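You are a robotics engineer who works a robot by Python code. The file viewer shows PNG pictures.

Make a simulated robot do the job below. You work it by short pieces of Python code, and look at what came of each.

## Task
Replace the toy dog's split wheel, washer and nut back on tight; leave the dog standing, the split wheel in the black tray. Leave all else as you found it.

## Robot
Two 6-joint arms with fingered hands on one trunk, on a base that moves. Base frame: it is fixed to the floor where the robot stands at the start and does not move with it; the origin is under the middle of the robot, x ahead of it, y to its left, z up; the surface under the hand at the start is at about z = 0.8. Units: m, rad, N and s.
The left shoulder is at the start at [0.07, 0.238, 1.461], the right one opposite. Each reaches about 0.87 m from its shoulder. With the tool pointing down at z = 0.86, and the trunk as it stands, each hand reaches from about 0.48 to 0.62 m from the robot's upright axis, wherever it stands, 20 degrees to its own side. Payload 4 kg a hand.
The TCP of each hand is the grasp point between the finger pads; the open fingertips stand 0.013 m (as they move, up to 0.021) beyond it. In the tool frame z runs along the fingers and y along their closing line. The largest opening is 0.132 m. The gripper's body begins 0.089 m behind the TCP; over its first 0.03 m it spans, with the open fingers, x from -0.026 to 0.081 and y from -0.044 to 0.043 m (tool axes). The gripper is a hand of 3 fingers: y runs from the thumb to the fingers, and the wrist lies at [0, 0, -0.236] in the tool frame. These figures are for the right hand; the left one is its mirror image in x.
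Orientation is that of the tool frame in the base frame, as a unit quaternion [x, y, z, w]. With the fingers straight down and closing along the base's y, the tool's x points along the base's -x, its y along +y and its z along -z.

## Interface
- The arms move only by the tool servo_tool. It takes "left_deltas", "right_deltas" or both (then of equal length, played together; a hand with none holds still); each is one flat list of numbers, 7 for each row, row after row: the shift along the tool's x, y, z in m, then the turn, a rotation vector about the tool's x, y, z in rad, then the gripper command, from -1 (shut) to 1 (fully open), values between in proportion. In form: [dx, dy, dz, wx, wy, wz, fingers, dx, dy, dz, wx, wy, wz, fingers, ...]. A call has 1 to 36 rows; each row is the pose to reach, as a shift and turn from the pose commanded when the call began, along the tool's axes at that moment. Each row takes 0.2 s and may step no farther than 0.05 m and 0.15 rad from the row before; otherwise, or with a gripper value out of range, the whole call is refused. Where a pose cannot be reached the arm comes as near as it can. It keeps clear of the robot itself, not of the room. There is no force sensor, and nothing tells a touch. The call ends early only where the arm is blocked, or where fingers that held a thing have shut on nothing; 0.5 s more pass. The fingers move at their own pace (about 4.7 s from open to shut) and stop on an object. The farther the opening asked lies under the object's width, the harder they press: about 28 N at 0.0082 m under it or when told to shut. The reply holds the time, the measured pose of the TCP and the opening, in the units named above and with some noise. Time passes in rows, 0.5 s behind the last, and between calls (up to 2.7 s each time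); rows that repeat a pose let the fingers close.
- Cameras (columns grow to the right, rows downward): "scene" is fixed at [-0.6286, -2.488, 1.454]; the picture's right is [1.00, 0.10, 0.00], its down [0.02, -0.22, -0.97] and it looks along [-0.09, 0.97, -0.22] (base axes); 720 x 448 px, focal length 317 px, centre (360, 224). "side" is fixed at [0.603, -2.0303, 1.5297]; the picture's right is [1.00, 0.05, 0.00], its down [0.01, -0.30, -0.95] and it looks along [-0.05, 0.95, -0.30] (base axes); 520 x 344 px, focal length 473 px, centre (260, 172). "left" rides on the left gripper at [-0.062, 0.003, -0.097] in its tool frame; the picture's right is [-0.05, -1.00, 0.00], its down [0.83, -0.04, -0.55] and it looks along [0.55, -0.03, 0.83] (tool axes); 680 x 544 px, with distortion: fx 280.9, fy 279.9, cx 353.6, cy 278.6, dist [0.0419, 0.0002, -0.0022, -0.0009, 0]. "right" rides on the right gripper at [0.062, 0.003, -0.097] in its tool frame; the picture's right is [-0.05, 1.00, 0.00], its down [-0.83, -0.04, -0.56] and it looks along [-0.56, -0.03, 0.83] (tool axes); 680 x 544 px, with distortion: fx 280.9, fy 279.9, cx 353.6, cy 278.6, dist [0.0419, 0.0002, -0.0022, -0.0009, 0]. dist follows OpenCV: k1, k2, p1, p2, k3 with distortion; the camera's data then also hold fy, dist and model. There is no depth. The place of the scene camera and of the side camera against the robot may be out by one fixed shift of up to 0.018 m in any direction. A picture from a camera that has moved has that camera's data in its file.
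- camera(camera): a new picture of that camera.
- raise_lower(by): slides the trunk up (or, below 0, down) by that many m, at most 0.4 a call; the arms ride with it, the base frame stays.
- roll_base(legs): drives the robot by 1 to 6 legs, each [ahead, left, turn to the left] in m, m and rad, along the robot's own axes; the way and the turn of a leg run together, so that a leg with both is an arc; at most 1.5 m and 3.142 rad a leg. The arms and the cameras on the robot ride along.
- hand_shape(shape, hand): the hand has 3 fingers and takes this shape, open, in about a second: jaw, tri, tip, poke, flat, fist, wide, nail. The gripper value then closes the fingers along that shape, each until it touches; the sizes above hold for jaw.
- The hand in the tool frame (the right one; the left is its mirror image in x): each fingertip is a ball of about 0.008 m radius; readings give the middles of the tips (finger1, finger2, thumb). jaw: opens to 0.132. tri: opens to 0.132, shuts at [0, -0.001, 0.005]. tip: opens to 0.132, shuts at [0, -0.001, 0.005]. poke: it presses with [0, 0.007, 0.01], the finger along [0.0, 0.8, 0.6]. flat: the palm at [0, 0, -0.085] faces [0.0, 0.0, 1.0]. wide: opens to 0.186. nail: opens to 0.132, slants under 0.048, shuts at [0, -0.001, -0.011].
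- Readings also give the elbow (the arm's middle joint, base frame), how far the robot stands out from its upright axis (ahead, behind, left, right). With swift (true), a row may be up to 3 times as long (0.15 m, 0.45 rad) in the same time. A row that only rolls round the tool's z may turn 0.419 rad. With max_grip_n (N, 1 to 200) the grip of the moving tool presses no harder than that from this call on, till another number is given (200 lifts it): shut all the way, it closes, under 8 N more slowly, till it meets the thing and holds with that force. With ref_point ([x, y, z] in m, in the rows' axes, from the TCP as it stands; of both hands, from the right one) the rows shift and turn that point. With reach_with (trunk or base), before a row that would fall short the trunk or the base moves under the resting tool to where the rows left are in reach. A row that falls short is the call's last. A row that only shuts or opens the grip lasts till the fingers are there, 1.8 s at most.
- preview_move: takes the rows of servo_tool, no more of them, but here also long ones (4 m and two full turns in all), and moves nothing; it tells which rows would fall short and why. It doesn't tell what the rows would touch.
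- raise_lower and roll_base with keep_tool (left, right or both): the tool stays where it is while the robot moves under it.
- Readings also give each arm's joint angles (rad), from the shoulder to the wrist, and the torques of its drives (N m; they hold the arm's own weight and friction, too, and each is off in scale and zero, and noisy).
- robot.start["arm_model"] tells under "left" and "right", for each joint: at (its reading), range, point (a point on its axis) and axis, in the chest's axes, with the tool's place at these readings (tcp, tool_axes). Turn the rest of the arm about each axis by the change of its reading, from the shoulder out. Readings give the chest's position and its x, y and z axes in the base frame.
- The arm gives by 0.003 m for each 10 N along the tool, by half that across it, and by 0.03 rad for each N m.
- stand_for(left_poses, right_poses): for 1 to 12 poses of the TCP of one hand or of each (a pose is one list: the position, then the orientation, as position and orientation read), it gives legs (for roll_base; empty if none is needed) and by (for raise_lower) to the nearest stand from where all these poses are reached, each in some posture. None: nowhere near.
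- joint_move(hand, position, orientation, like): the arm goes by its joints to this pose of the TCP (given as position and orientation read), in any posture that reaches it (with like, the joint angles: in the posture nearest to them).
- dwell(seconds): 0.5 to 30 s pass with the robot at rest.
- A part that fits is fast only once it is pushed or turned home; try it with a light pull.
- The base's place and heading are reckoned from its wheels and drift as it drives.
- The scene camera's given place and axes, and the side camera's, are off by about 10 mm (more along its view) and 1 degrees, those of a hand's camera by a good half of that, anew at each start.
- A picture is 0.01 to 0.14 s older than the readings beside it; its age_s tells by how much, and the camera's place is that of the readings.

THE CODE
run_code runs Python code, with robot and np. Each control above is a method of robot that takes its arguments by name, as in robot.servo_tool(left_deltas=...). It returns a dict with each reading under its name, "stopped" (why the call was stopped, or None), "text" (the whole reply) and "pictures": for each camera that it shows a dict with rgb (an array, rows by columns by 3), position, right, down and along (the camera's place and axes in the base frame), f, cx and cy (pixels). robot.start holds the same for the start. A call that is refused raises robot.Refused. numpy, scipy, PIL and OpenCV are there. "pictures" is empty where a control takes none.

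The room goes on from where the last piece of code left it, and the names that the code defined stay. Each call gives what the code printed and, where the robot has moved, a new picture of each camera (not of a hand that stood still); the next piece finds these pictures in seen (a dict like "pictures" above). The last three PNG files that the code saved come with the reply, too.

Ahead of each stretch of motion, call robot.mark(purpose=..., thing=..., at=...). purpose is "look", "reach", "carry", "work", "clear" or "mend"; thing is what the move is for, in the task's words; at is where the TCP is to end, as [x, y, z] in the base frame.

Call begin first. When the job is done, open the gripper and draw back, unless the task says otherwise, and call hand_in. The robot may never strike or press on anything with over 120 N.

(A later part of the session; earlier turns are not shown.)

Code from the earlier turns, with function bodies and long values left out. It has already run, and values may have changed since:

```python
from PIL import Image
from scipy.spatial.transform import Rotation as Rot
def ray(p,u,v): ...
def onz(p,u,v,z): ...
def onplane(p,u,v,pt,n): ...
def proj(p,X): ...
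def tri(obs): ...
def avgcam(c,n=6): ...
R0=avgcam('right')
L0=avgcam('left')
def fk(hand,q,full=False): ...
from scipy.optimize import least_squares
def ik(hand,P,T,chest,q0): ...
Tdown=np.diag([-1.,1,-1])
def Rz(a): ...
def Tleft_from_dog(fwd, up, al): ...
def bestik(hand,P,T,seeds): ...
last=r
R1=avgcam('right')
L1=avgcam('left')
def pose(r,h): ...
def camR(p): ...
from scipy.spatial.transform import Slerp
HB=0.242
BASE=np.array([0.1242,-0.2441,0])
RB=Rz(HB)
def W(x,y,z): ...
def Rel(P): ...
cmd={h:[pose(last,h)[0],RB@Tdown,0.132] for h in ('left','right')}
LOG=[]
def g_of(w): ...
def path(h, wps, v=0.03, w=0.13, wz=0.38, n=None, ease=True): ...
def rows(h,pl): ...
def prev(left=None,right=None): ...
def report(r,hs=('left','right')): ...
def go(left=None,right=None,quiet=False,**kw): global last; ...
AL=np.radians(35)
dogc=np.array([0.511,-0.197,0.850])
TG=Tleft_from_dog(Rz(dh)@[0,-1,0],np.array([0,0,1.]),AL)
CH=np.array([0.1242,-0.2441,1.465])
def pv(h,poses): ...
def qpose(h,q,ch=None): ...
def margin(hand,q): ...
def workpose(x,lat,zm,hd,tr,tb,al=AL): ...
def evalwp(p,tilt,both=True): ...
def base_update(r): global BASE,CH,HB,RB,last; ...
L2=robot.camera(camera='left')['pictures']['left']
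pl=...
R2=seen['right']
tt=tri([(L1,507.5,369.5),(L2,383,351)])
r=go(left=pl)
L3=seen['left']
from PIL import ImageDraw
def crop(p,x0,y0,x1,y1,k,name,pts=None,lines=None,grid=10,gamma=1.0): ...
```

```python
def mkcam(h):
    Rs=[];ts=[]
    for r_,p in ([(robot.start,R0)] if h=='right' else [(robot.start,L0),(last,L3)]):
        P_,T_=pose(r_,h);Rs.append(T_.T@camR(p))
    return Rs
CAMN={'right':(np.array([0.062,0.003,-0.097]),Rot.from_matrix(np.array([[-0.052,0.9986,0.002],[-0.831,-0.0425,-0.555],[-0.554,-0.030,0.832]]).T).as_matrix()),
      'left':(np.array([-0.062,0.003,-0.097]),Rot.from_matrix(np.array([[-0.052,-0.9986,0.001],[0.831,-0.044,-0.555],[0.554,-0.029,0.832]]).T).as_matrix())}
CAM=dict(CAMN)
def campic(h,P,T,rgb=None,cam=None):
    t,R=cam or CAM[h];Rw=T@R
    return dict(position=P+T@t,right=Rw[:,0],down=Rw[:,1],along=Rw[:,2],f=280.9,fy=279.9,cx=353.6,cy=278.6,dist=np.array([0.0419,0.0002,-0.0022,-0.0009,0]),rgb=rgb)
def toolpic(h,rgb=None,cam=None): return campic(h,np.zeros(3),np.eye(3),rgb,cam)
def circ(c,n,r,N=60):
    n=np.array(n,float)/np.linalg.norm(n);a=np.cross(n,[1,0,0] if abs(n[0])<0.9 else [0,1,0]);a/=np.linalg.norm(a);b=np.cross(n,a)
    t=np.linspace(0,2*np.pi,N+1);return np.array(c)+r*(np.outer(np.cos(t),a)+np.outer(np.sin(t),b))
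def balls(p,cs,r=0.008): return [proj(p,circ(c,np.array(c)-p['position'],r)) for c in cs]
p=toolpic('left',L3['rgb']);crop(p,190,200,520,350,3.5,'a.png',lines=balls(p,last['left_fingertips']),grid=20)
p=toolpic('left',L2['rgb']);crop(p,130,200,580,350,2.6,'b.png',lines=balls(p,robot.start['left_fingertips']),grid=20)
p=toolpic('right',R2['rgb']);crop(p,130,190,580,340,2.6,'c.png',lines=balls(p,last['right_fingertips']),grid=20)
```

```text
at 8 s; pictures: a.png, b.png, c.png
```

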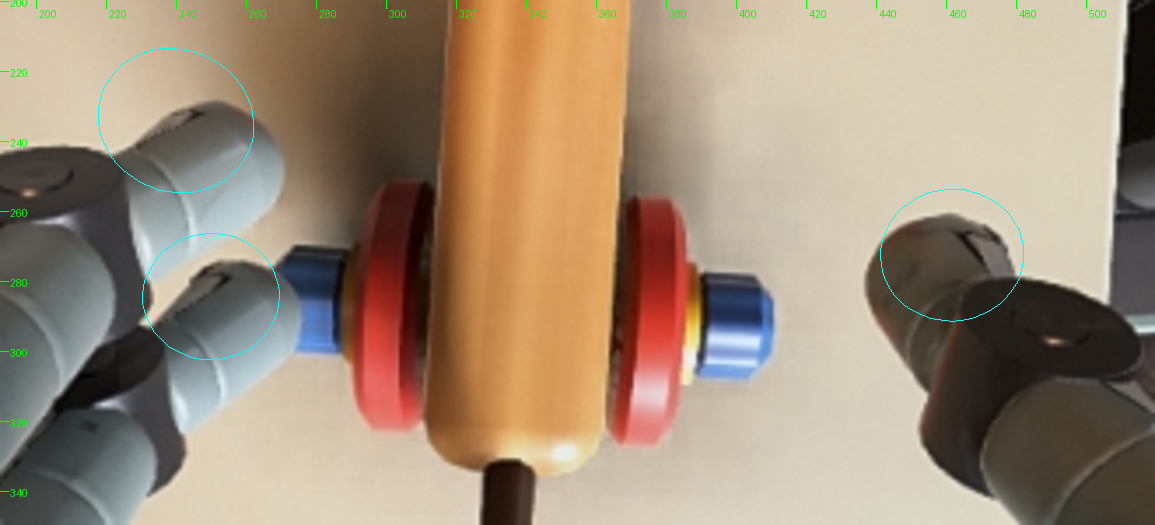

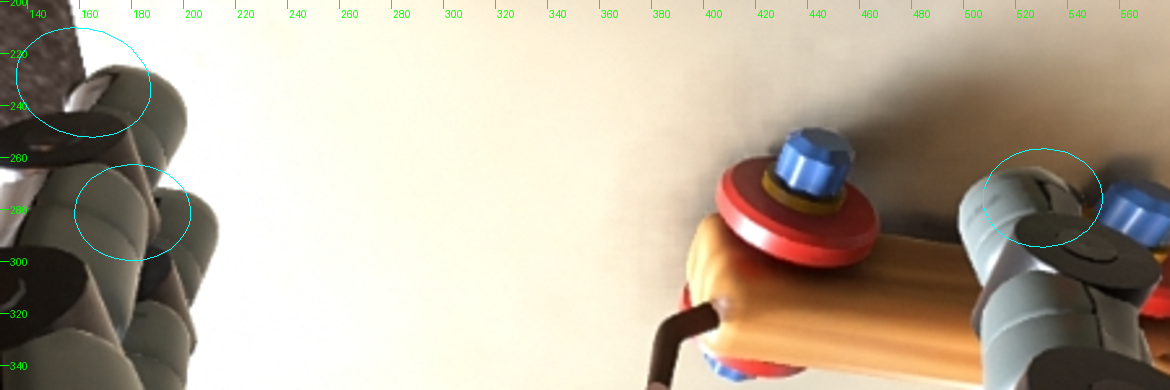

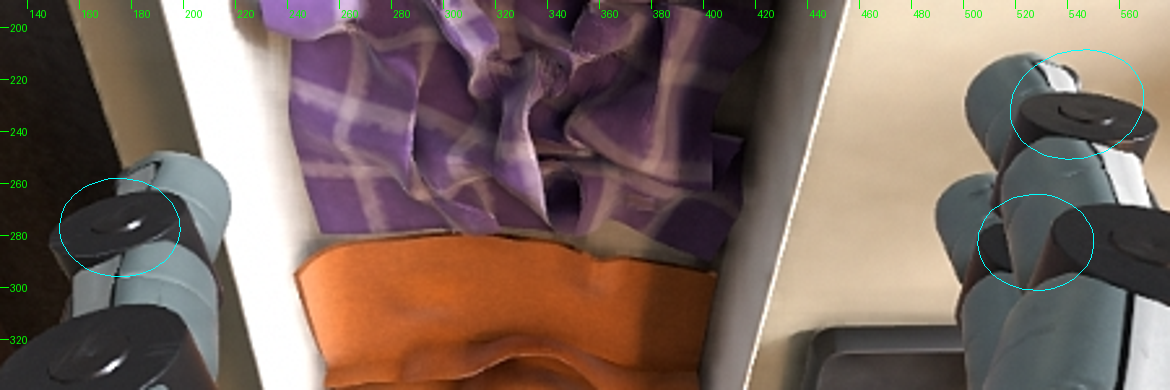

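```python
def unc(pts,x0,y0,k): return [(x0+a/k-0.5,y0+b/k-0.5) for a,b in pts]
SIL={'left':[],'right':[]}
tl=last['left_fingertips'];t0_=robot.start['left_fingertips'];tr_=robot.start['right_fingertips']
for c,pts in zip(tl,[[(215,101),(250,111),(275,138),(284,168),(278,192)],[(235,260),(270,272),(292,295),(301,322),(293,345)],[(945,214),(905,221),(878,245),(866,285)]]): SIL['left'].append((c,unc(pts,190,200,3.5)))
for c,pts in zip(t0_,[[(122,66),(160,77),(180,97),(187,120),(178,145)],[(165,187),(195,195),(213,213),(219,233),(210,255)],[(1025,167),(990,174),(965,193),(958,220)]]): SIL['left'].append((c,unc(pts,130,200,2.6)))
for c,pts in zip(tr_,[[(1025,54),(990,62),(970,83),(965,105),(975,130)],[(985,174),(955,181),(939,198),(935,218),(943,240)],[(168,152),(200,157),(222,174),(231,198),(226,222)]]): SIL['right'].append((c,unc(pts,130,190,2.6)))
def camx(h,x): return (CAMN[h][0]+x[:3],CAMN[h][1]@Rot.from_rotvec(x[3:6]).as_matrix())
def silres(h,cam,rad):
    p=toolpic(h,None,cam);o=[]
    for c,pts in SIL[h]:
        for u,v in pts:
            o_,d=ray(p,u,v);o.append(np.linalg.norm(np.cross(np.array(c)-o_,d))-rad)
    return np.array(o)
CX={}
for h in SIL:
    r_=least_squares(lambda x:np.r_[silres(h,camx(h,x),x[6])/0.0005,x[:3]/0.008,x[3:6]/0.008],np.r_[np.zeros(6),0.008],x_scale=0.001,diff_step=None)
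    print(h,r_.x,silres(h,camx(h,r_.x),r_.x[6]).std());CAM[h]=camx(h,r_.x);CX[h]=r_.x
def toolof(h,p):
    T=Rot.from_matrix(camR(p)).as_matrix()@CAMN[h][1].T;return np.array(p['position'])-T@CAMN[h][0],T
def fix(h,p): return campic(h,*toolof(h,p),p['rgb'])
l1,l2,l3=[fix('left',p) for p in (L1,L2,L3)]
print('tail',tri([(l1,507.5,369.5),(l2,382.5,349.5),(l3,331,386)]))
print('far rear nut',tri([(l1,558,274),(l2,446.5,253.5),(l3,268,285)]))
print('spare hole',tri([(l2,578,6),(l3,63.5,247)]))
print('green corner',tri([(l1,590,172),(l2,466,150)]))
for z in (0.83,0.835):
  D={n_:onz(l3,*uv,z) for n_,uv in dict(FR=(420.5,143.5),FL=(276,131.5),RR=(410.5,294),RL=(268,285)).items()};print(D,np.mean(list(D.values()),0))
r0=fix('right',R0);print(tri([(r0,483.5,249),(l3,420.5,143.5)]),tri([(r0,594,232),(l3,410.5,294)]))
```

```text
left [-0.0073  0.001  -0.0054  0.0009  0.0003  0.0073  0.008 ] 0.0003115312887346302
right [ 0.0056 -0.0017 -0.0159 -0.006   0.0075 -0.0092  0.008 ] 0.00041291376615768487
tail (array([ 0.4994, -0.0541,  0.9115]), [0.0013901568722702062, 0.0007781287455979006, 0.0008089186324770359])
far rear nut (array([ 0.5683, -0.1041,  0.8349]), [0.0012658753269225182, 0.0015526254989075498, 0.00043535480941264996])
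spare hole (array([ 0.7513, -0.1068,  0.8178]), [0.00014696645272003326, 0.00014696645271988743])
green corner (array([ 0.6567, -0.0839,  0.8097]), [0.0005203960969308248, 0.0005203960969307659])
{'FR': array([ 0.4565, -0.2541,  0.83  ]), 'FL': array([ 0.5855, -0.2402,  0.83  ]), 'RR': array([ 0.4421, -0.118 ,  0.83  ]), 'RL': array([ 0.5694, -0.1043,  0.83  ])} [ 0.5134 -0.1791  0.83  ]
{'FR': array([ 0.4574, -0.2514,  0.835 ]), 'FL': array([ 0.5838, -0.2378,  0.835 ]), 'RR': array([ 0.4433, -0.118 ,  0.835 ]), 'RL': array([ 0.5681, -0.1046,  0.835 ])} [ 0.5132 -0.1779  0.835 ]
(array([ 0.4582, -0.2533,  0.8332]), [0.0014417838522047253, 0.0014417838522047977]) (array([ 0.4427, -0.1183,  0.8305]), [0.0005222472346862742, 0.0005222472346863586])
at 8 s; pictures: none, as the robot has not moved
```

```python
dh=0.107;DOG0=np.array([0.5133,-0.1785,0.832]);dl=Rz(dh)@[1,0,0];df=Rz(dh)@[0,-1,0]
print('belly',onplane(l2,480,291,DOG0+0.018*dl,dl),'back',onplane(l2,480,345,DOG0-0.016*dl,dl),'tail root',tri([(l2,404,320),(l3,335,331)]))
TG=Tleft_from_dog(df,np.array([0,0,1.]),AL)
dogc=DOG0+0.002*df+[0,0,0.016]
pl=path('left',[(dogc-0.06*TG[:,2],TG,0.07,0.025),(dogc,TG,0.064,0.018)])
print(len(pl),dogc);prev(left=pl)
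robot.mark(purpose='reach',thing='toy dog',at=[float(x) for x in dogc])
r=go(left=pl)
```

```text
belly [ 0.5303 -0.168   0.821 ] back [ 0.4959 -0.1665  0.8721] tail root (array([ 0.5033, -0.0799,  0.8685]), [0.00048744393873211353, 0.0004874439387321647])
7 [ 0.5135 -0.1805  0.848 ]
every row is in reach
left fingertips at the last pose, as now bent (base frame): [[0.558, -0.188, 0.849], [0.556, -0.168, 0.835], [0.466, -0.186, 0.844]]
t 10.2 stopped None chest z 1.4645
["left joints allow a turn about the tool's z of: [2.618, -3.142]"]
left [ 0.5117 -0.1791  0.8475] err mm [-1.8  1.4 -0.5] rot [0.003 0.003 0.002] open 0.0639 q [0.096, -0.049, 0.0, 1.225, 0.56, -1.433, -0.237] tau [8.38, -3.28, 0.21, 5.88, 0.36, -0.29, -0.01] tips [[-0.0126, 0.0402, 0.0057], [0.0123, 0.0397, 0.0057], [-0.0003, -0.0404, 0.005]]
right [ 0.5628 -0.6857  1.0591] err mm [-0.7  1.6 -1.3] rot [ 0.002  0.002 -0.001] open 0.132 q [-0.548, 1.552, 0.0, 2.108, 1.253, -1.117, -0.965] tau [5.16, 9.28, 0.12, 2.02, -0.06, -0.1, -0.05] tips [[0.0124, 0.0735, 0.0057], [-0.0118, 0.0742, 0.0047], [-0.0002, -0.0749, 0.0031]]
at 10 s; pictures: scene, left, side
```

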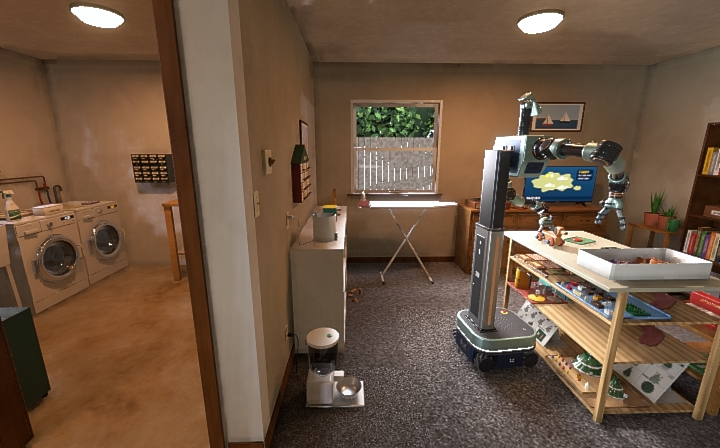

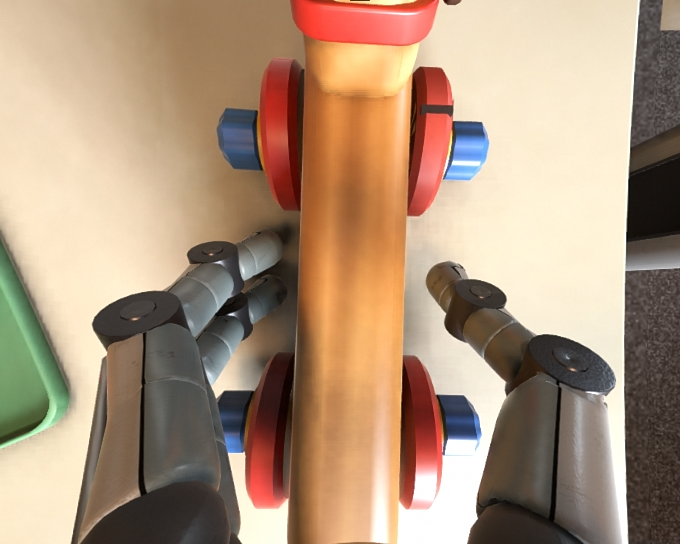

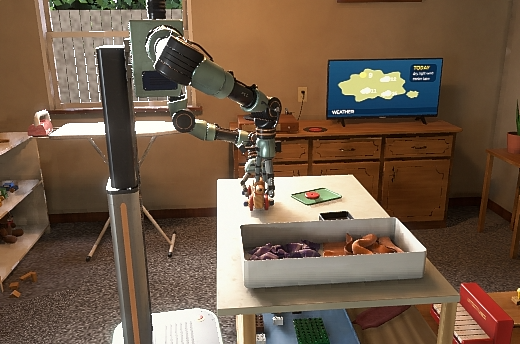

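```python
L4=seen['left'];r4=last
def rebias(h,k,rot=False):
    d=np.mean([pose(r_,h)[0]-c[h][0] for c,r_ in LOG[-k:]],0)
    w=np.mean([Rot.from_matrix(pose(r_,h)[1]@c[h][1].T).as_rotvec() for c,r_ in LOG[-k:]],0)
    Rw=Rot.from_rotvec(w).as_matrix() if rot else np.eye(3)
    cmd[h][0]=cmd[h][0]+d;cmd[h][1]=Rw@cmd[h][1]
    for c,r_ in LOG[-k:]: c[h][0]=c[h][0]+d;c[h][1]=Rw@c[h][1]
    print('rebias',h,d,w)
rebias('left',2);rebias('right',2)
PG=dogc+[0,0,0.003]
r=go(left=[(PG,TG,0.055),(PG,TG,0.0),(PG,TG,0.0)])
```

```text
rebias left [-0.002   0.0015 -0.0008] [0.0038 0.0016 0.0009]
rebias right [-0.0007  0.0017 -0.0013] [ 0.0017  0.0022 -0.0005]
t 11.9 stopped None chest z 1.4653
["left joints allow a turn about the tool's z of: [2.793, -3.142]"]
left [ 0.5134 -0.1794  0.8506] err mm [-0.1  1.1 -0.4] rot [0.004 0.005 0.001] open 0.0367 q [0.094, -0.052, 0.0, 1.237, 0.555, -1.442, -0.23] tau [8.34, -3.19, 0.29, 6.28, 0.55, -0.38, -0.03] tips [[-0.0119, 0.026, 0.0049], [0.0112, 0.0262, 0.0058], [0.0004, -0.0246, 0.0035]]
right [ 0.5631 -0.6855  1.059 ] err mm [ 0.3  0.1 -0.1] rot [ 0.002  0.002 -0.001] open 0.132 q [-0.548, 1.552, 0.0, 2.108, 1.253, -1.117, -0.965] tau [5.09, 9.16, 0.55, 1.76, -0.07, -0.03, -0.05] tips [[0.0124, 0.0735, 0.0057], [-0.0118, 0.0742, 0.0047], [-0.0002, -0.0749, 0.0031]]
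at 12 s; pictures: scene, left, side
```

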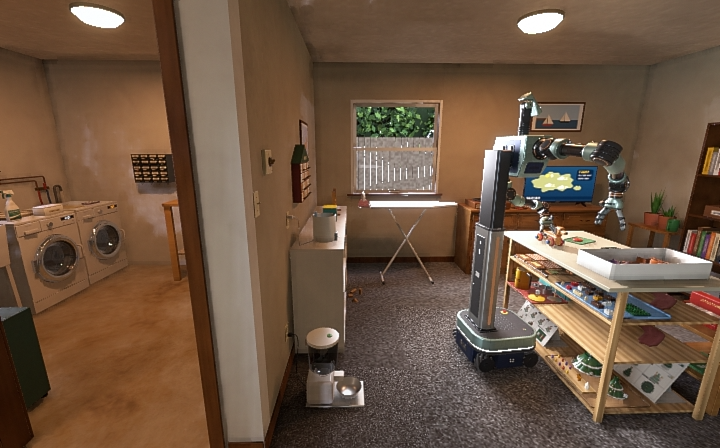

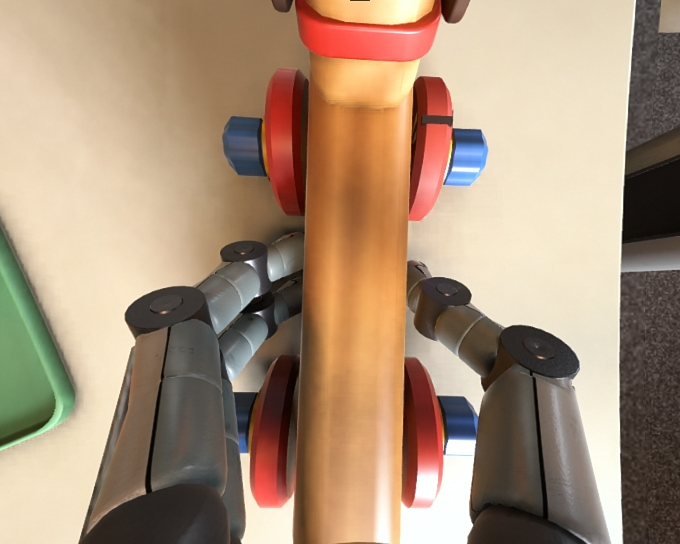

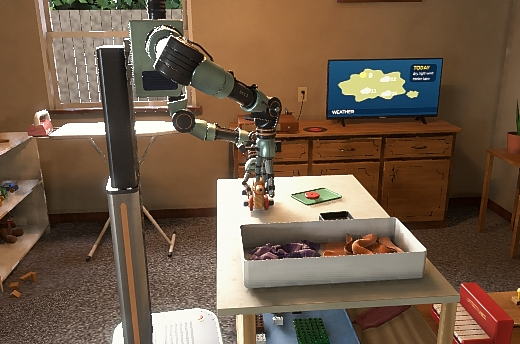

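```python
L5=seen['left'];r5=last;STAND_A=np.array(last['robot x, y, heading']);PG_rel=RB.T@(PG-CH);TG_rel=RB.T@TG
AXT=TG.T@(DOG0+0.0675*df-PG);print('front axle middle in left tool',AXT)
hd=np.radians(-23);fW=RB@Rz(hd)@[1,0,0];uW=RB@Rz(hd)@[0,1,0]
TW=Tleft_from_dog(fW,uW,AL)
def C(x,y,z): return CH+RB@np.array([x,y,z])
PW=C(0.668,-0.108,-0.366)-TW@AXT
def sl(A,B,t): return Slerp([0,1],Rot.from_matrix([A,B]))(t).as_matrix()
def chk(h,pl):
    q=np.array(last[h+'_joint angles']);o=[]
    for P_,T_,_ in pl:
        q,e=ik(h,RB.T@(P_-CH),RB.T@T_,np.zeros(3),q);o.append(margin(h,q) if e<1e-3 else ('X',round(e,3)))
    print(h,o,q)
pll=path('left',[(PG+[0,0.003,0.025],TG,0,0.012),(PG+0.35*(PW-PG)+[0.0,0.035,0.03],sl(TG,TW,0.3),0),(PW,TW,0)],w=0.11)
plr=path('right',[(C(0.55,-0.42,-0.36),RB@Rz(-0.6)@Tdown,0.09),(C(0.675,-0.26,-0.27),RB@Rz(-1.4)@Tdown,0.05)],n=len(pll))
print(len(pll));chk('left',pll);chk('right',plr);prev(pll,plr)
```

```text
front axle middle in left tool [-0.0428  0.      0.0531]
20
left [(0.123, 1), (0.124, 1), (0.142, 1), (0.159, 1), (0.171, 1), (0.183, 1), (0.212, 1), (0.236, 1), (0.255, 1), (0.269, 1), (0.279, 1), (0.277, 3), (0.223, 3), (0.184, 3), (0.161, 3), (0.157, 3), (0.17, 3), (0.195, 3), (0.167, 1), (0.129, 1)] [ 0.6105 -0.1237  0.      0.6612  1.5565 -1.2727  1.265 ]
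right [(0.471, 5), (0.317, 5), (0.214, 5), (0.144, 5), (0.096, 5), (0.064, 5), (0.045, 5), (0.034, 5), (0.029, 5), (0.026, 5), (0.024, 5), (0.023, 5), (0.024, 5), (0.027, 5), (0.032, 5), (0.039, 5), (0.047, 5), (0.058, 5), (0.07, 5), (0.084, 5)] [ 1.1227  0.0425  0.      0.798   0.0206 -1.9232 -0.2019]
every row is in reach
left fingertips at the last pose, as now bent (base frame): [[0.762, -0.274, 1.073], [0.74, -0.284, 1.073], [0.75, -0.277, 1.124]]
right fingertips at the last pose, as now bent (base frame): [[0.916, -0.408, 1.19], [0.925, -0.43, 1.19], [0.784, -0.479, 1.191]]
at 12 s; pictures: scene, side
```

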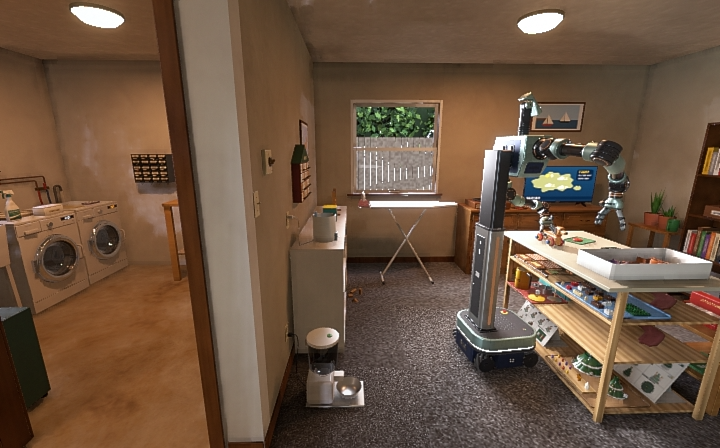

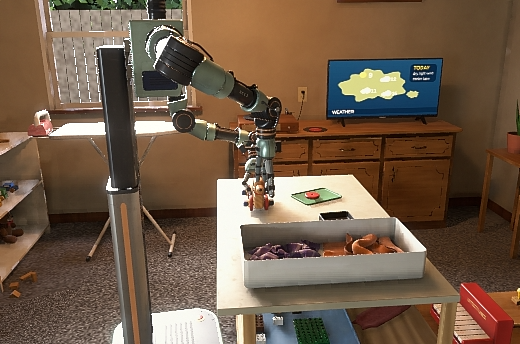

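```python
robot.mark(purpose='carry',thing='toy dog',at=[float(x) for x in PW])
r=go(pll,plr)
```

```text
t 17.5 stopped None chest z 1.4641
["left joints allow a turn about the tool's z of: [4.189, -1.745]", "right joints allow a turn about the tool's z of: [3.142, -2.793]"]
left [ 0.7488 -0.2736  1.0985] err mm [ 0.5  0.5 -0.8] rot [-0.003  0.002  0.   ] open 0.0361 q [0.59, -0.127, 0.0, 0.695, 1.553, -1.274, 1.272] tau [18.74, -5.92, 0.26, 7.97, 1.82, -0.83, -0.13] tips [[-0.0118, 0.0267, 0.0049], [0.0112, 0.0262, 0.0058], [0.0001, -0.0234, 0.0024]]
right [ 0.8518 -0.4492  1.1942] err mm [-1.2  0.  -1.1] rot [-0.003  0.002  0.001] open 0.0498 q [1.087, 0.045, 0.0, 0.871, 0.023, -1.957, -0.204] tau [17.87, -0.18, 0.38, 5.75, -0.04, 0.03, -0.06] tips [[0.0125, 0.0334, 0.0053], [-0.0115, 0.0329, 0.0042], [-0.0001, -0.0341, 0.0042]]
at 17 s; pictures: scene, right, left, side
```

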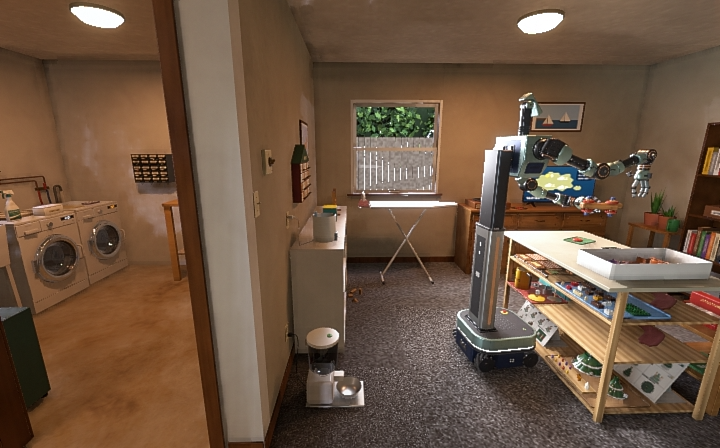

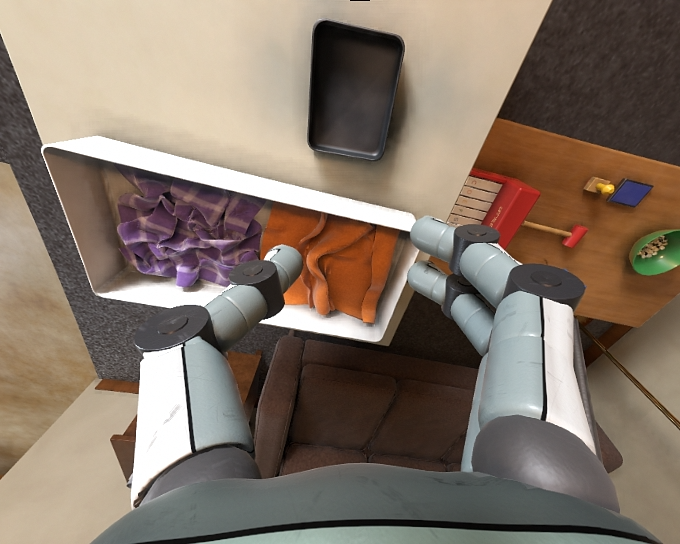

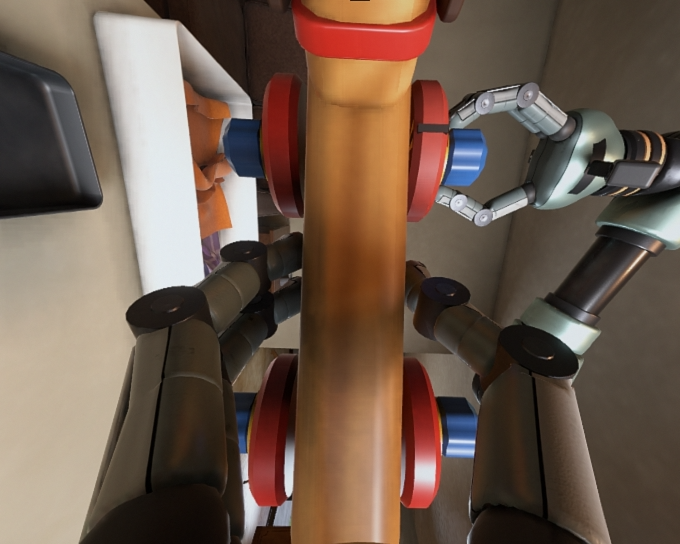

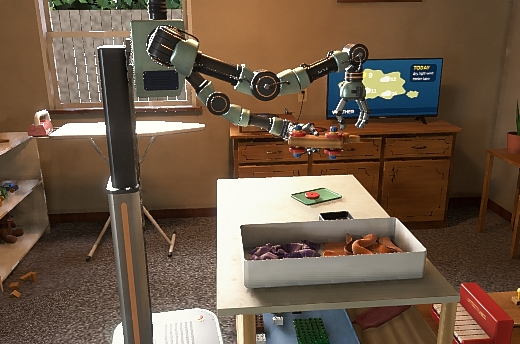

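```python
R3=seen['right'];L6=seen['left'];r6=last
r3,r1,r2=fix('right',R3),fix('right',R1),fix('right',R2)
for z in (0.825,0.835): print([onz(r3,u,v,z) for u,v in [(313,17),(407,35),(382,162),(306,150)]]);print([onz(r1,u,v,z) for u,v in [(469,320),(455,367),(374,368),(375,321)]])
print('box',[onz(r3,u,v,0.895) for u,v in [(42,146),(416,222)]])
print('spare',tri([(r2,668,339),(l3,63.5,247),(l2,578,6)]))
OFF={}
for h in ('left','right'):
    for r_ in (LOG[0][1],LOG[2][1],last):
        OFF[h]=RB.T@(pose(r_,h)[0]-CH)-fk(h,r_[h+'_joint angles'])[0];print(h,OFF[h])
def chk(h,pl,ch=None):
    q=np.array(last[h+'_joint angles']);o=[]
    for P_,T_,_ in pl:
        q,e=ik(h,RB.T@(P_-(CH if ch is None else ch))-OFF[h],RB.T@T_,np.zeros(3),q);o.append(margin(h,q) if e<1e-3 else ('X',round(e,3)))
    print(h,o,q)
for by in (-0.07,-0.09,-0.11):
  bx=0.1354-0.122*(by+0.3579)
  for cz in (1.28,1.30):
    b=np.array([bx,by,cz])
    print(b,[((RB.T@(np.array(X)-b)).round(3),bestik('right',RB.T@(np.array(X)-b)-OFF['right'],Tdown,[[0.4,0,0,1.3,0,-1.7,-1.5]])[1]) for X in [(0.751,-0.107,0.815),(0.81,-0.385,0.815),(0.81,-0.385,0.9)]])
```

```text
[array([ 0.7533, -0.3432,  0.825 ]), array([ 0.8696, -0.3152,  0.825 ]), array([ 0.9027, -0.4629,  0.825 ]), array([ 0.7846, -0.4904,  0.825 ])]
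[array([ 0.7574, -0.3377,  0.825 ]), array([ 0.8731, -0.3135,  0.825 ]), array([ 0.9068, -0.4614,  0.825 ]), array([ 0.7905, -0.4884,  0.825 ])]
[array([ 0.7548, -0.3441,  0.835 ]), array([ 0.8686, -0.3167,  0.835 ]), array([ 0.9011, -0.4613,  0.835 ]), array([ 0.7855, -0.4883,  0.835 ])]
[array([ 0.7496, -0.3449,  0.835 ]), array([ 0.862 , -0.3214,  0.835 ]), array([ 0.8947, -0.465 ,  0.835 ]), array([ 0.7817, -0.4912,  0.835 ])]
box [array([ 0.478 , -0.6006,  0.895 ]), array([ 0.9769, -0.512 ,  0.895 ])]
spare (array([ 0.7497, -0.1062,  0.8191]), [0.00150610259582571, 0.0005273407644628522, 0.0013033413205518923])
left [0.0004 0.0011 0.0019]
left [0.0007 0.0017 0.0018]
left [ 0.0043  0.0015 -0.0019]
right [0.0013 0.001  0.0007]
right [0.0014 0.0013 0.0002]
right [ 0.0054  0.0012 -0.0018]
[ 0.1003 -0.07    1.28  ] [(array([ 0.623, -0.191, -0.465]), (0.205, 1)), (array([ 0.614, -0.475, -0.465]), (0.048, 3)), (array([ 0.614, -0.475, -0.38 ]), (0.276, 5))]
[ 0.1003 -0.07    1.3   ] [(array([ 0.623, -0.191, -0.485]), (0.209, 1)), (array([ 0.614, -0.475, -0.485]), (np.float64(-0.0015418279333314416), -1)), (array([ 0.614, -0.475, -0.4  ]), (0.333, 5))]
[ 0.1027 -0.09    1.28  ] [(array([ 0.625, -0.171, -0.465]), (0.175, 1)), (array([ 0.616, -0.455, -0.465]), (0.153, 3)), (array([ 0.616, -0.455, -0.38 ]), (0.25, 5))]
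[ 0.1027 -0.09    1.3   ] [(array([ 0.625, -0.171, -0.485]), (0.18, 1)), (array([ 0.616, -0.455, -0.485]), (-0.01, 3)), (array([ 0.616, -0.455, -0.4  ]), (0.306, 5))]
[ 0.1052 -0.11    1.28  ] [(array([ 0.628, -0.151, -0.465]), (0.147, 1)), (array([ 0.619, -0.435, -0.465]), (0.226, 3)), (array([ 0.619, -0.435, -0.38 ]), (0.229, 5))]
[ 0.1052 -0.11    1.3   ] [(array([ 0.628, -0.151, -0.485]), (0.154, 1)), (array([ 0.619, -0.435, -0.485]), (0.101, 3)), (array([ 0.619, -0.435, -0.4  ]), (0.283, 5))]
at 17 s; pictures: none, as the robot has not moved
```

```python
a,b=onz(r0,521,110,0.0),onz(r0,222,169,0.0);print(a,b)
a2,b2=onz(r0,521,110,0.05),onz(r0,222,169,0.05);print(a2,b2)
print('base',onz(r0,470,54,0.27),onz(r0,530,49,0.27),onz(r0,580,38,0.27),onz(l3,562,262,0.27))
print('edge',onz(l3,526,20,0.80),onz(l3,502,400,0.80),onz(r0,340,183,0.8),onz(r0,679,120,0.8))
n=np.cross(b-a,[0,0,1]);n/=np.linalg.norm(n)
for X in [(0.1354,-0.3579,0),(0.10,-0.045,0)]: print(abs(np.dot(np.array(X)-a,n)))
for cz in (1.275,1.285):
  b=np.array([0.10,-0.045,cz])
  for tl in (0,4,7):
    print(cz,tl,[((RB.T@(np.array(X)-b)).round(3),bestik('right',RB.T@(np.array(X)-b)-OFF['right'],Rot.from_rotvec([0,-np.radians(tl),0]).as_matrix()@Tdown,[[0.4,0,0,1.3,0,-1.7,-1.5]])[1]) for X in [(0.81,-0.395,0.815)]])
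```

```text
[0.3718 0.1631 0.    ] [ 0.5208 -0.9484 -0.    ]
[0.3676 0.1381 0.05  ] [ 0.5101 -0.9259  0.05  ]
base [ 0.2243 -0.1324  0.27  ] [0.2243 0.01   0.27  ] [0.213  0.1196 0.27  ] [-0.1102 -0.2862  0.27  ]
edge [ 0.3689 -0.407   0.8   ] [ 0.327  -0.0285  0.8   ] [ 0.3727 -0.4434  0.8   ] [ 0.326  -0.0624  0.8   ]
0.30351056031654233
0.29703605314175247
1.275 0 [(array([ 0.606, -0.509, -0.46 ]), (-0.161, 3))]
1.275 4 [(array([ 0.606, -0.509, -0.46 ]), (0.203, 3))]
1.275 7 [(array([ 0.606, -0.509, -0.46 ]), (0.331, 3))]
1.285 0 [(array([ 0.606, -0.509, -0.47 ]), (np.float64(-0.0026381204763489628), -1))]
1.285 4 [(array([ 0.606, -0.509, -0.47 ]), (0.145, 3))]
1.285 7 [(array([ 0.606, -0.509, -0.47 ]), (0.287, 3))]
at 17 s; pictures: none, as the robot has not moved
```

```python
CH_A=CH.copy();HB_A=HB
robot.mark(purpose='carry',thing='toy dog',at=[float(x) for x in PW+[-0.027,0.313,-0.183]])
r=robot.roll_base(legs=[[0.047,0.310,0]]);base_update(r)
R4=robot.camera(camera='right')['pictures']['right'];L7=robot.camera(camera='left')['pictures']['left']
if r['stopped'] is None:
    r=robot.raise_lower(by=-0.183);base_update(r)
```

```text
base [0.1014, -0.0459, 0.243] [ 0.1102 -0.0487  1.4649]
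t 20.2 stopped None chest z 1.465
left [0.7224 0.0338 1.0983] err mm [-0.6 -1.6 -0.6] rot [ 0.001  0.006 -0.003] open 0.0361 q [0.586, -0.127, 0.0, 0.703, 1.545, -1.272, 1.283] tau [18.63, -6.1, 0.27, 8.19, 1.81, -0.78, -0.11] tips [[-0.0118, 0.0267, 0.0049], [0.0112, 0.0262, 0.0058], [0.0001, -0.0234, 0.0024]]
right [ 0.826  -0.1407  1.1953] err mm [-1.8 -1.   0.4] rot [-0.001  0.003 -0.001] open 0.0498 q [1.091, 0.045, 0.0, 0.867, 0.023, -1.957, -0.204] tau [16.92, -0.59, 0.53, 6.16, -0.12, -0.13, -0.06] tips [[0.0125, 0.0334, 0.0053], [-0.0115, 0.0329, 0.0042], [-0.0001, -0.0341, 0.0042]]
base [0.1014, -0.0459, 0.243] [ 0.1103 -0.0493  1.282 ]
t 23.1 stopped None chest z 1.281
left [0.723  0.0324 0.9163] err mm [-0.2 -2.3  0.3] rot [ 0.001  0.006 -0.003] open 0.0361 q [0.588, -0.127, 0.0, 0.702, 1.545, -1.272, 1.283] tau [19.81, -5.72, 0.25, 7.83, 2.01, -0.69, -0.21] tips [[-0.0118, 0.0267, 0.0049], [0.0112, 0.0262, 0.0058], [0.0001, -0.0234, 0.0024]]
right [ 0.8261 -0.1415  1.0127] err mm [-1.8 -1.1  0.7] rot [-0.001  0.003 -0.001] open 0.0498 q [1.094, 0.045, 0.0, 0.862, 0.021, -1.955, -0.204] tau [16.96, -0.66, 0.35, 5.75, -0.09, 0.01, -0.05] tips [[0.0125, 0.0334, 0.0053], [-0.0115, 0.0329, 0.0042], [-0.0001, -0.0341, 0.0042]]
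at 23 s; pictures: scene, right, left, side
```

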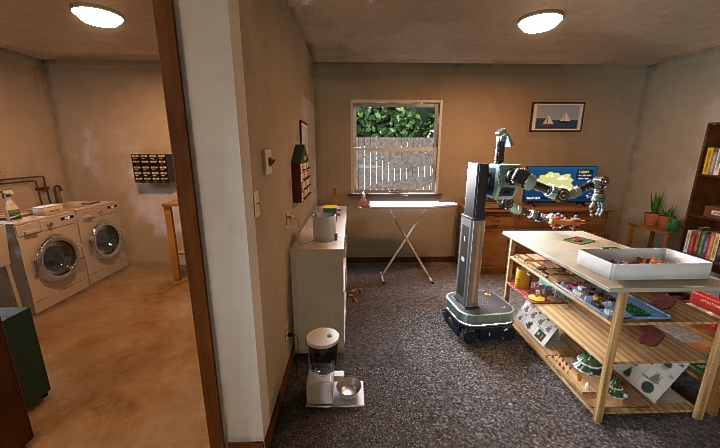

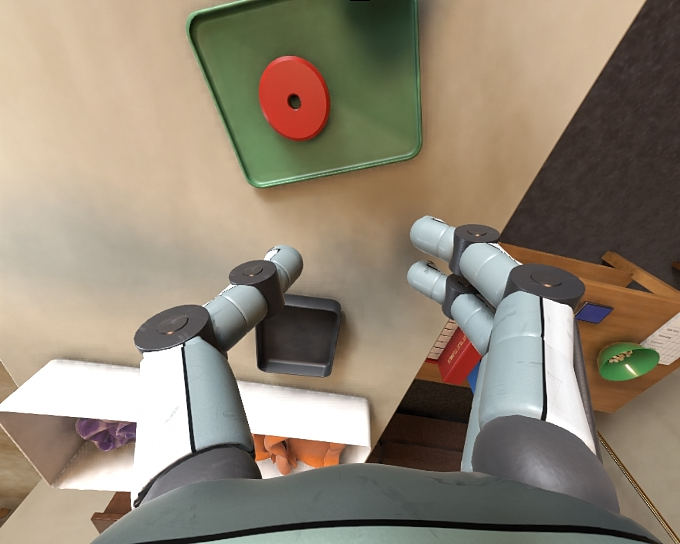

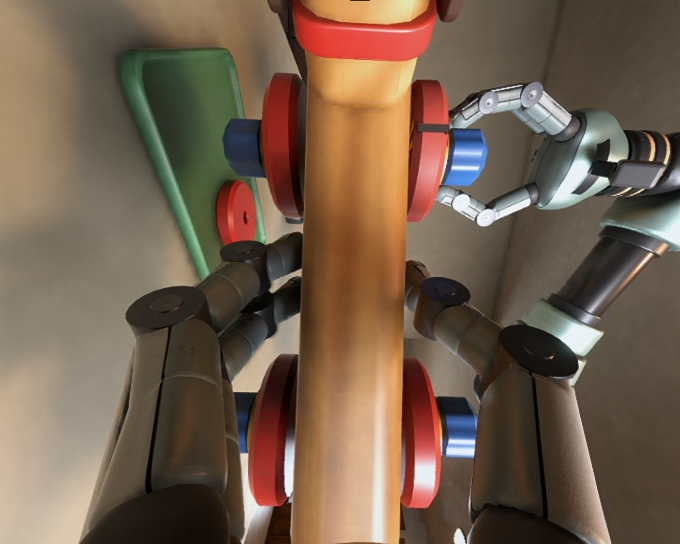

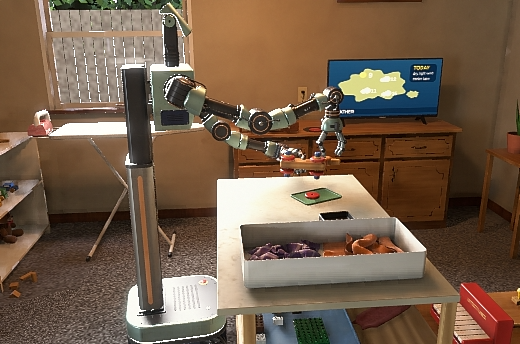

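```python
R5=seen['right'];L8=seen['left'];r8=last
cmd['left'][0]=cmd['left'][0]+[-0.0004,-0.002,-0.0002];cmd['right'][0]=cmd['right'][0]+[-0.0018,-0.001,0.0005]
def rows(h,pl):
    P0,T0,_=cmd[h];out=[];pw=np.zeros(3)
    for P_,T_,G_ in pl:
        w=Rot.from_matrix(T0.T@T_).as_rotvec();a=np.linalg.norm(w)
        if a>1e-6:
            w2=w*(a-2*np.pi)/a
            if np.linalg.norm(w2-pw)<np.linalg.norm(w-pw): w=w2
        pw=w;out+=list(T0.T@(P_-P0))+list(w)+[g_of(G_)]
    return [float(x) for x in out]
def TY(psi): return RB@Rz(psi)@Tdown
AX=cmd['left'][0]+cmd['left'][1]@AXT;print('axle middle',AX)
VIEWS=[]
def snap(tag):
    d=dict(tag=tag,r=last,cmd={h:[np.copy(x) for x in cmd[h]] for h in cmd},**{h:robot.camera(camera=h)['pictures'][h] for h in ('left','right')})
    VIEWS.append(d);return d
V0=snap('wait')
pl=path('right',[(AX+[0,0,0.099],TY(-2.45),0.05)],v=0.022,w=0.14);print(len(pl));chk('right',pl);prev(right=pl)
robot.mark(purpose='reach',thing='nut',at=[float(x) for x in AX+[0,0,0.058]])
r=go(right=pl);V1=snap('above nut 1')
```

```text
axle middle [0.7844 0.0035 0.9158]
8
right [(0.037, 5), (0.034, 5), (0.033, 5), (0.035, 5), (0.04, 5), (0.048, 5), (0.059, 5), (0.073, 5)] [ 1.1159 -0.2253  0.      0.8075 -0.1036 -1.9337  1.0456]
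every row is in reach
right fingertips at the last pose, as now bent (base frame): [[0.818, -0.006, 1.01], [0.803, -0.025, 1.01], [0.757, 0.024, 1.011]]
t 25.8 stopped None chest z 1.2809
["right joints allow a turn about the tool's z of: [1.92, -4.014]"]
left [0.7226 0.0332 0.9161] err mm [-0.2  0.5  0.3] rot [ 0.001  0.006 -0.003] open 0.0361 q [0.59, -0.127, 0.0, 0.698, 1.546, -1.272, 1.281] tau [19.39, -5.91, 0.23, 7.89, 1.92, -0.76, -0.17] tips [[-0.0118, 0.0267, 0.0049], [0.0112, 0.0262, 0.0058], [0.0001, -0.0234, 0.0024]]
right [0.7858 0.002  1.0143] err mm [ 1.4 -1.5 -0.5] rot [-0.003 -0.004  0.002] open 0.0498 q [1.124, -0.225, 0.0, 0.791, -0.108, -1.918, 1.04] tau [17.17, -2.58, 0.09, 5.96, -0.08, -0.02, -0.07] tips [[0.0125, 0.0334, 0.0053], [-0.0115, 0.0329, 0.0042], [-0.0001, -0.0341, 0.0042]]
at 26 s; pictures: scene, right, side
```

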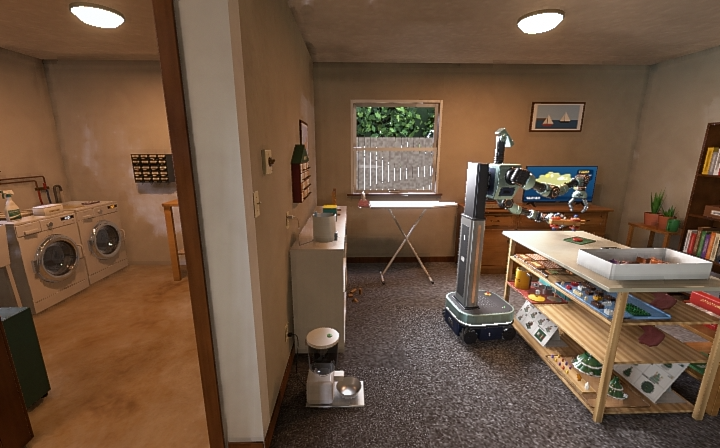

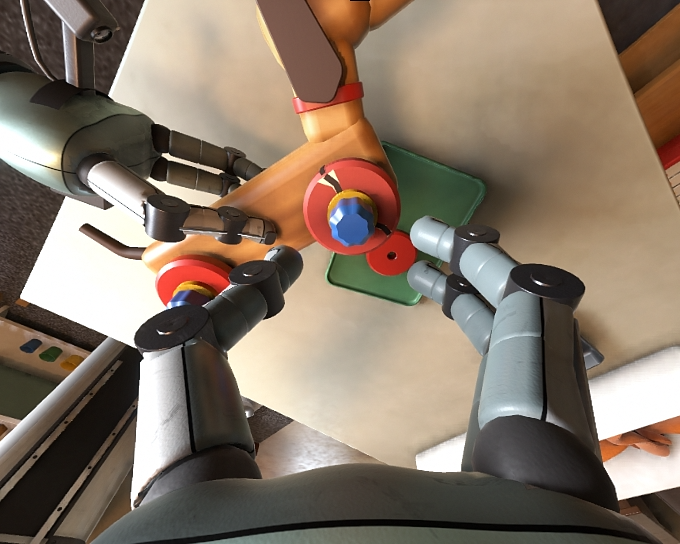

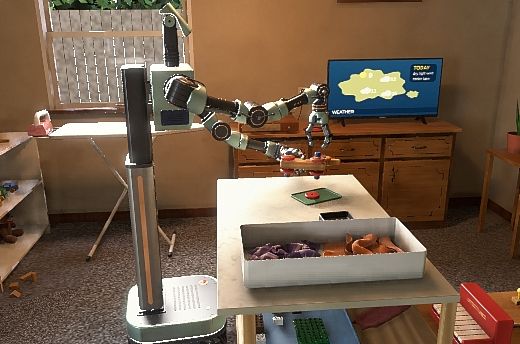

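```python
def vp(V,h,meas=False):
    return campic(h,*(pose(V['r'],h) if meas else V['cmd'][h][:2]),V[h]['rgb'])
Z=np.array([0,0,1.])
p=vp(V1,'right');crop(p,295,150,410,265,9,'a.png',pts=proj(p,[AX+0.064*Z]))
p=vp(V1,'left');crop(p,390,60,620,240,5,'b.png',pts=proj(p,[AX+0.064*Z]))
crop(V1['left'],0,0,680,544,1.5,'c.png',grid=0)
```

```text
at 26 s; pictures: a.png, b.png, c.png
```

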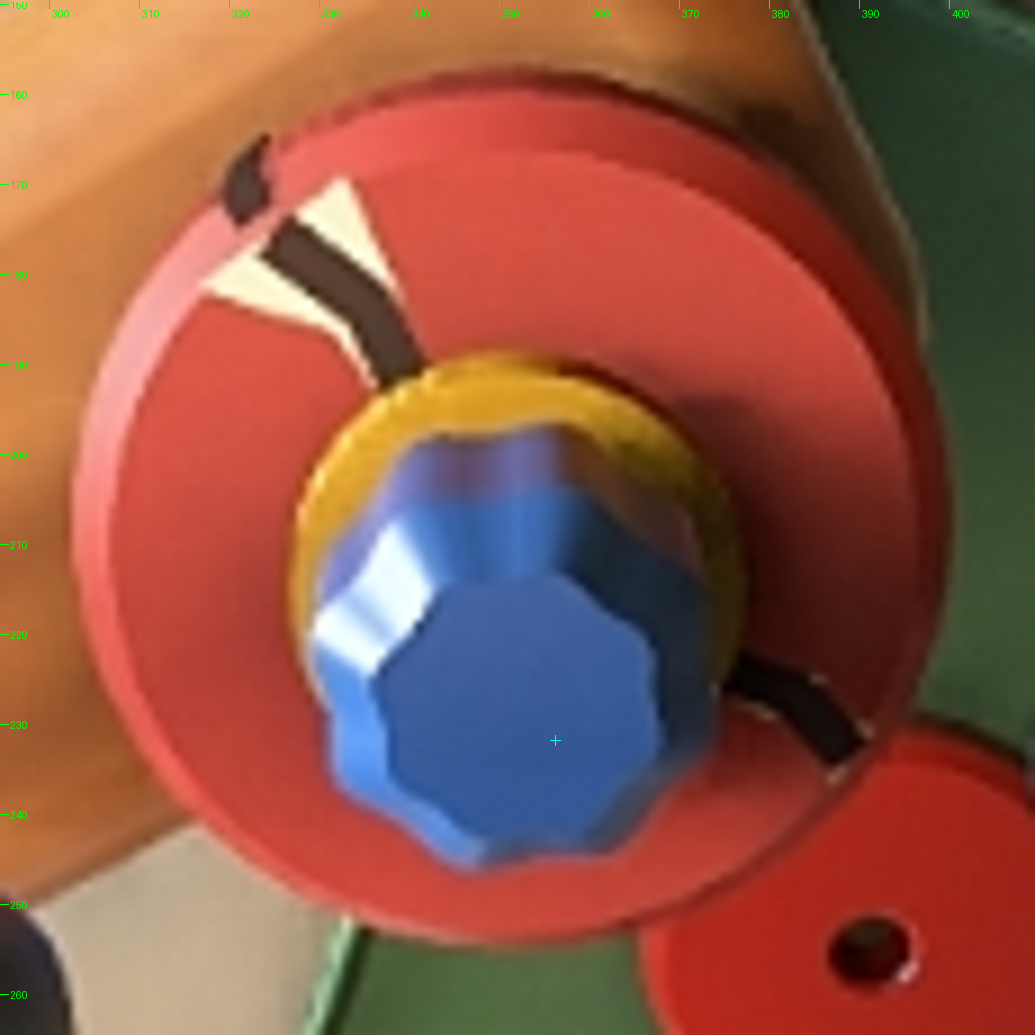

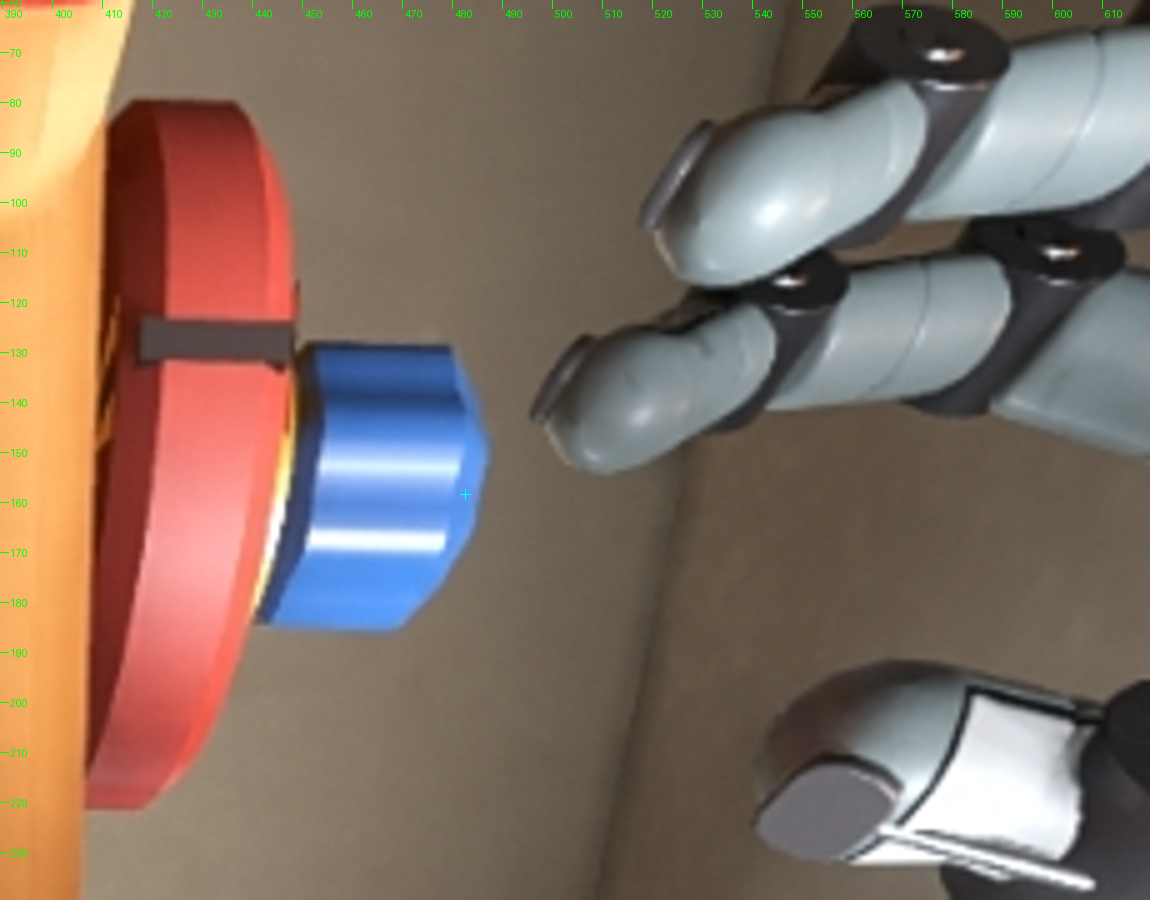

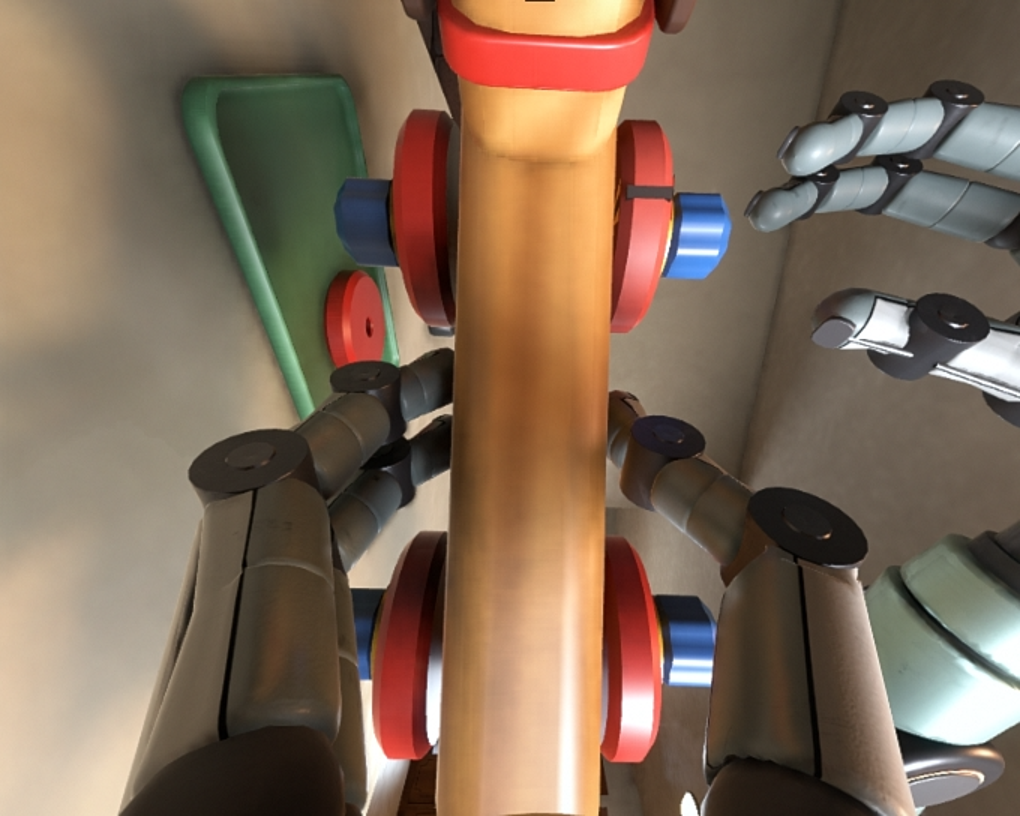

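```python
PSI=-2.45
def roll(psi1,P1=None,G=None,step=0.38,G0=None):
    P0=cmd['right'][0];P1=P0 if P1 is None else np.array(P1);g0=cmd['right'][2] if G0 is None else G0;G=g0 if G is None else G
    n=int(np.ceil(abs(psi1-PSI)/step))
    return [(P0+(P1-P0)*t,TY(PSI+(psi1-PSI)*t),g0+(G-g0)*t) for t in np.linspace(0,1,n+1)[1:]]
pl=roll(-4.2,AX+0.083*Z);chk('right',pl);prev(right=pl)
r=go(right=pl);PSI=-4.2;V2=snap('above nut 2')
p=vp(V2,'right');crop(p,295,160,420,285,8,'a.png',pts=proj(p,[AX+0.064*Z]))
p=vp(V2,'left');crop(p,390,60,620,240,5,'b.png',pts=proj(p,[AX+0.064*Z]))
```

```text
right [(0.08, 5), (0.086, 5), (0.092, 5), (0.099, 5), (0.105, 5)] [ 1.0944 -0.2244  0.      0.7971 -0.1066 -1.9021  2.7948]
every row is in reach
right fingertips at the last pose, as now bent (base frame): [[0.768, -0.027, 0.994], [0.752, -0.01, 0.994], [0.809, 0.027, 0.995]]
Traceback (most recent call last):
  File "code28", line 8, in <module>
    r=go(right=pl);PSI=-4.2;V2=snap('above nut 2')
  File "code8", line 41, in go
    r=robot.servo_tool(**kw)
Refused: row 1 steps farther than a row can; nothing moved
at 26 s; pictures: scene, side
```

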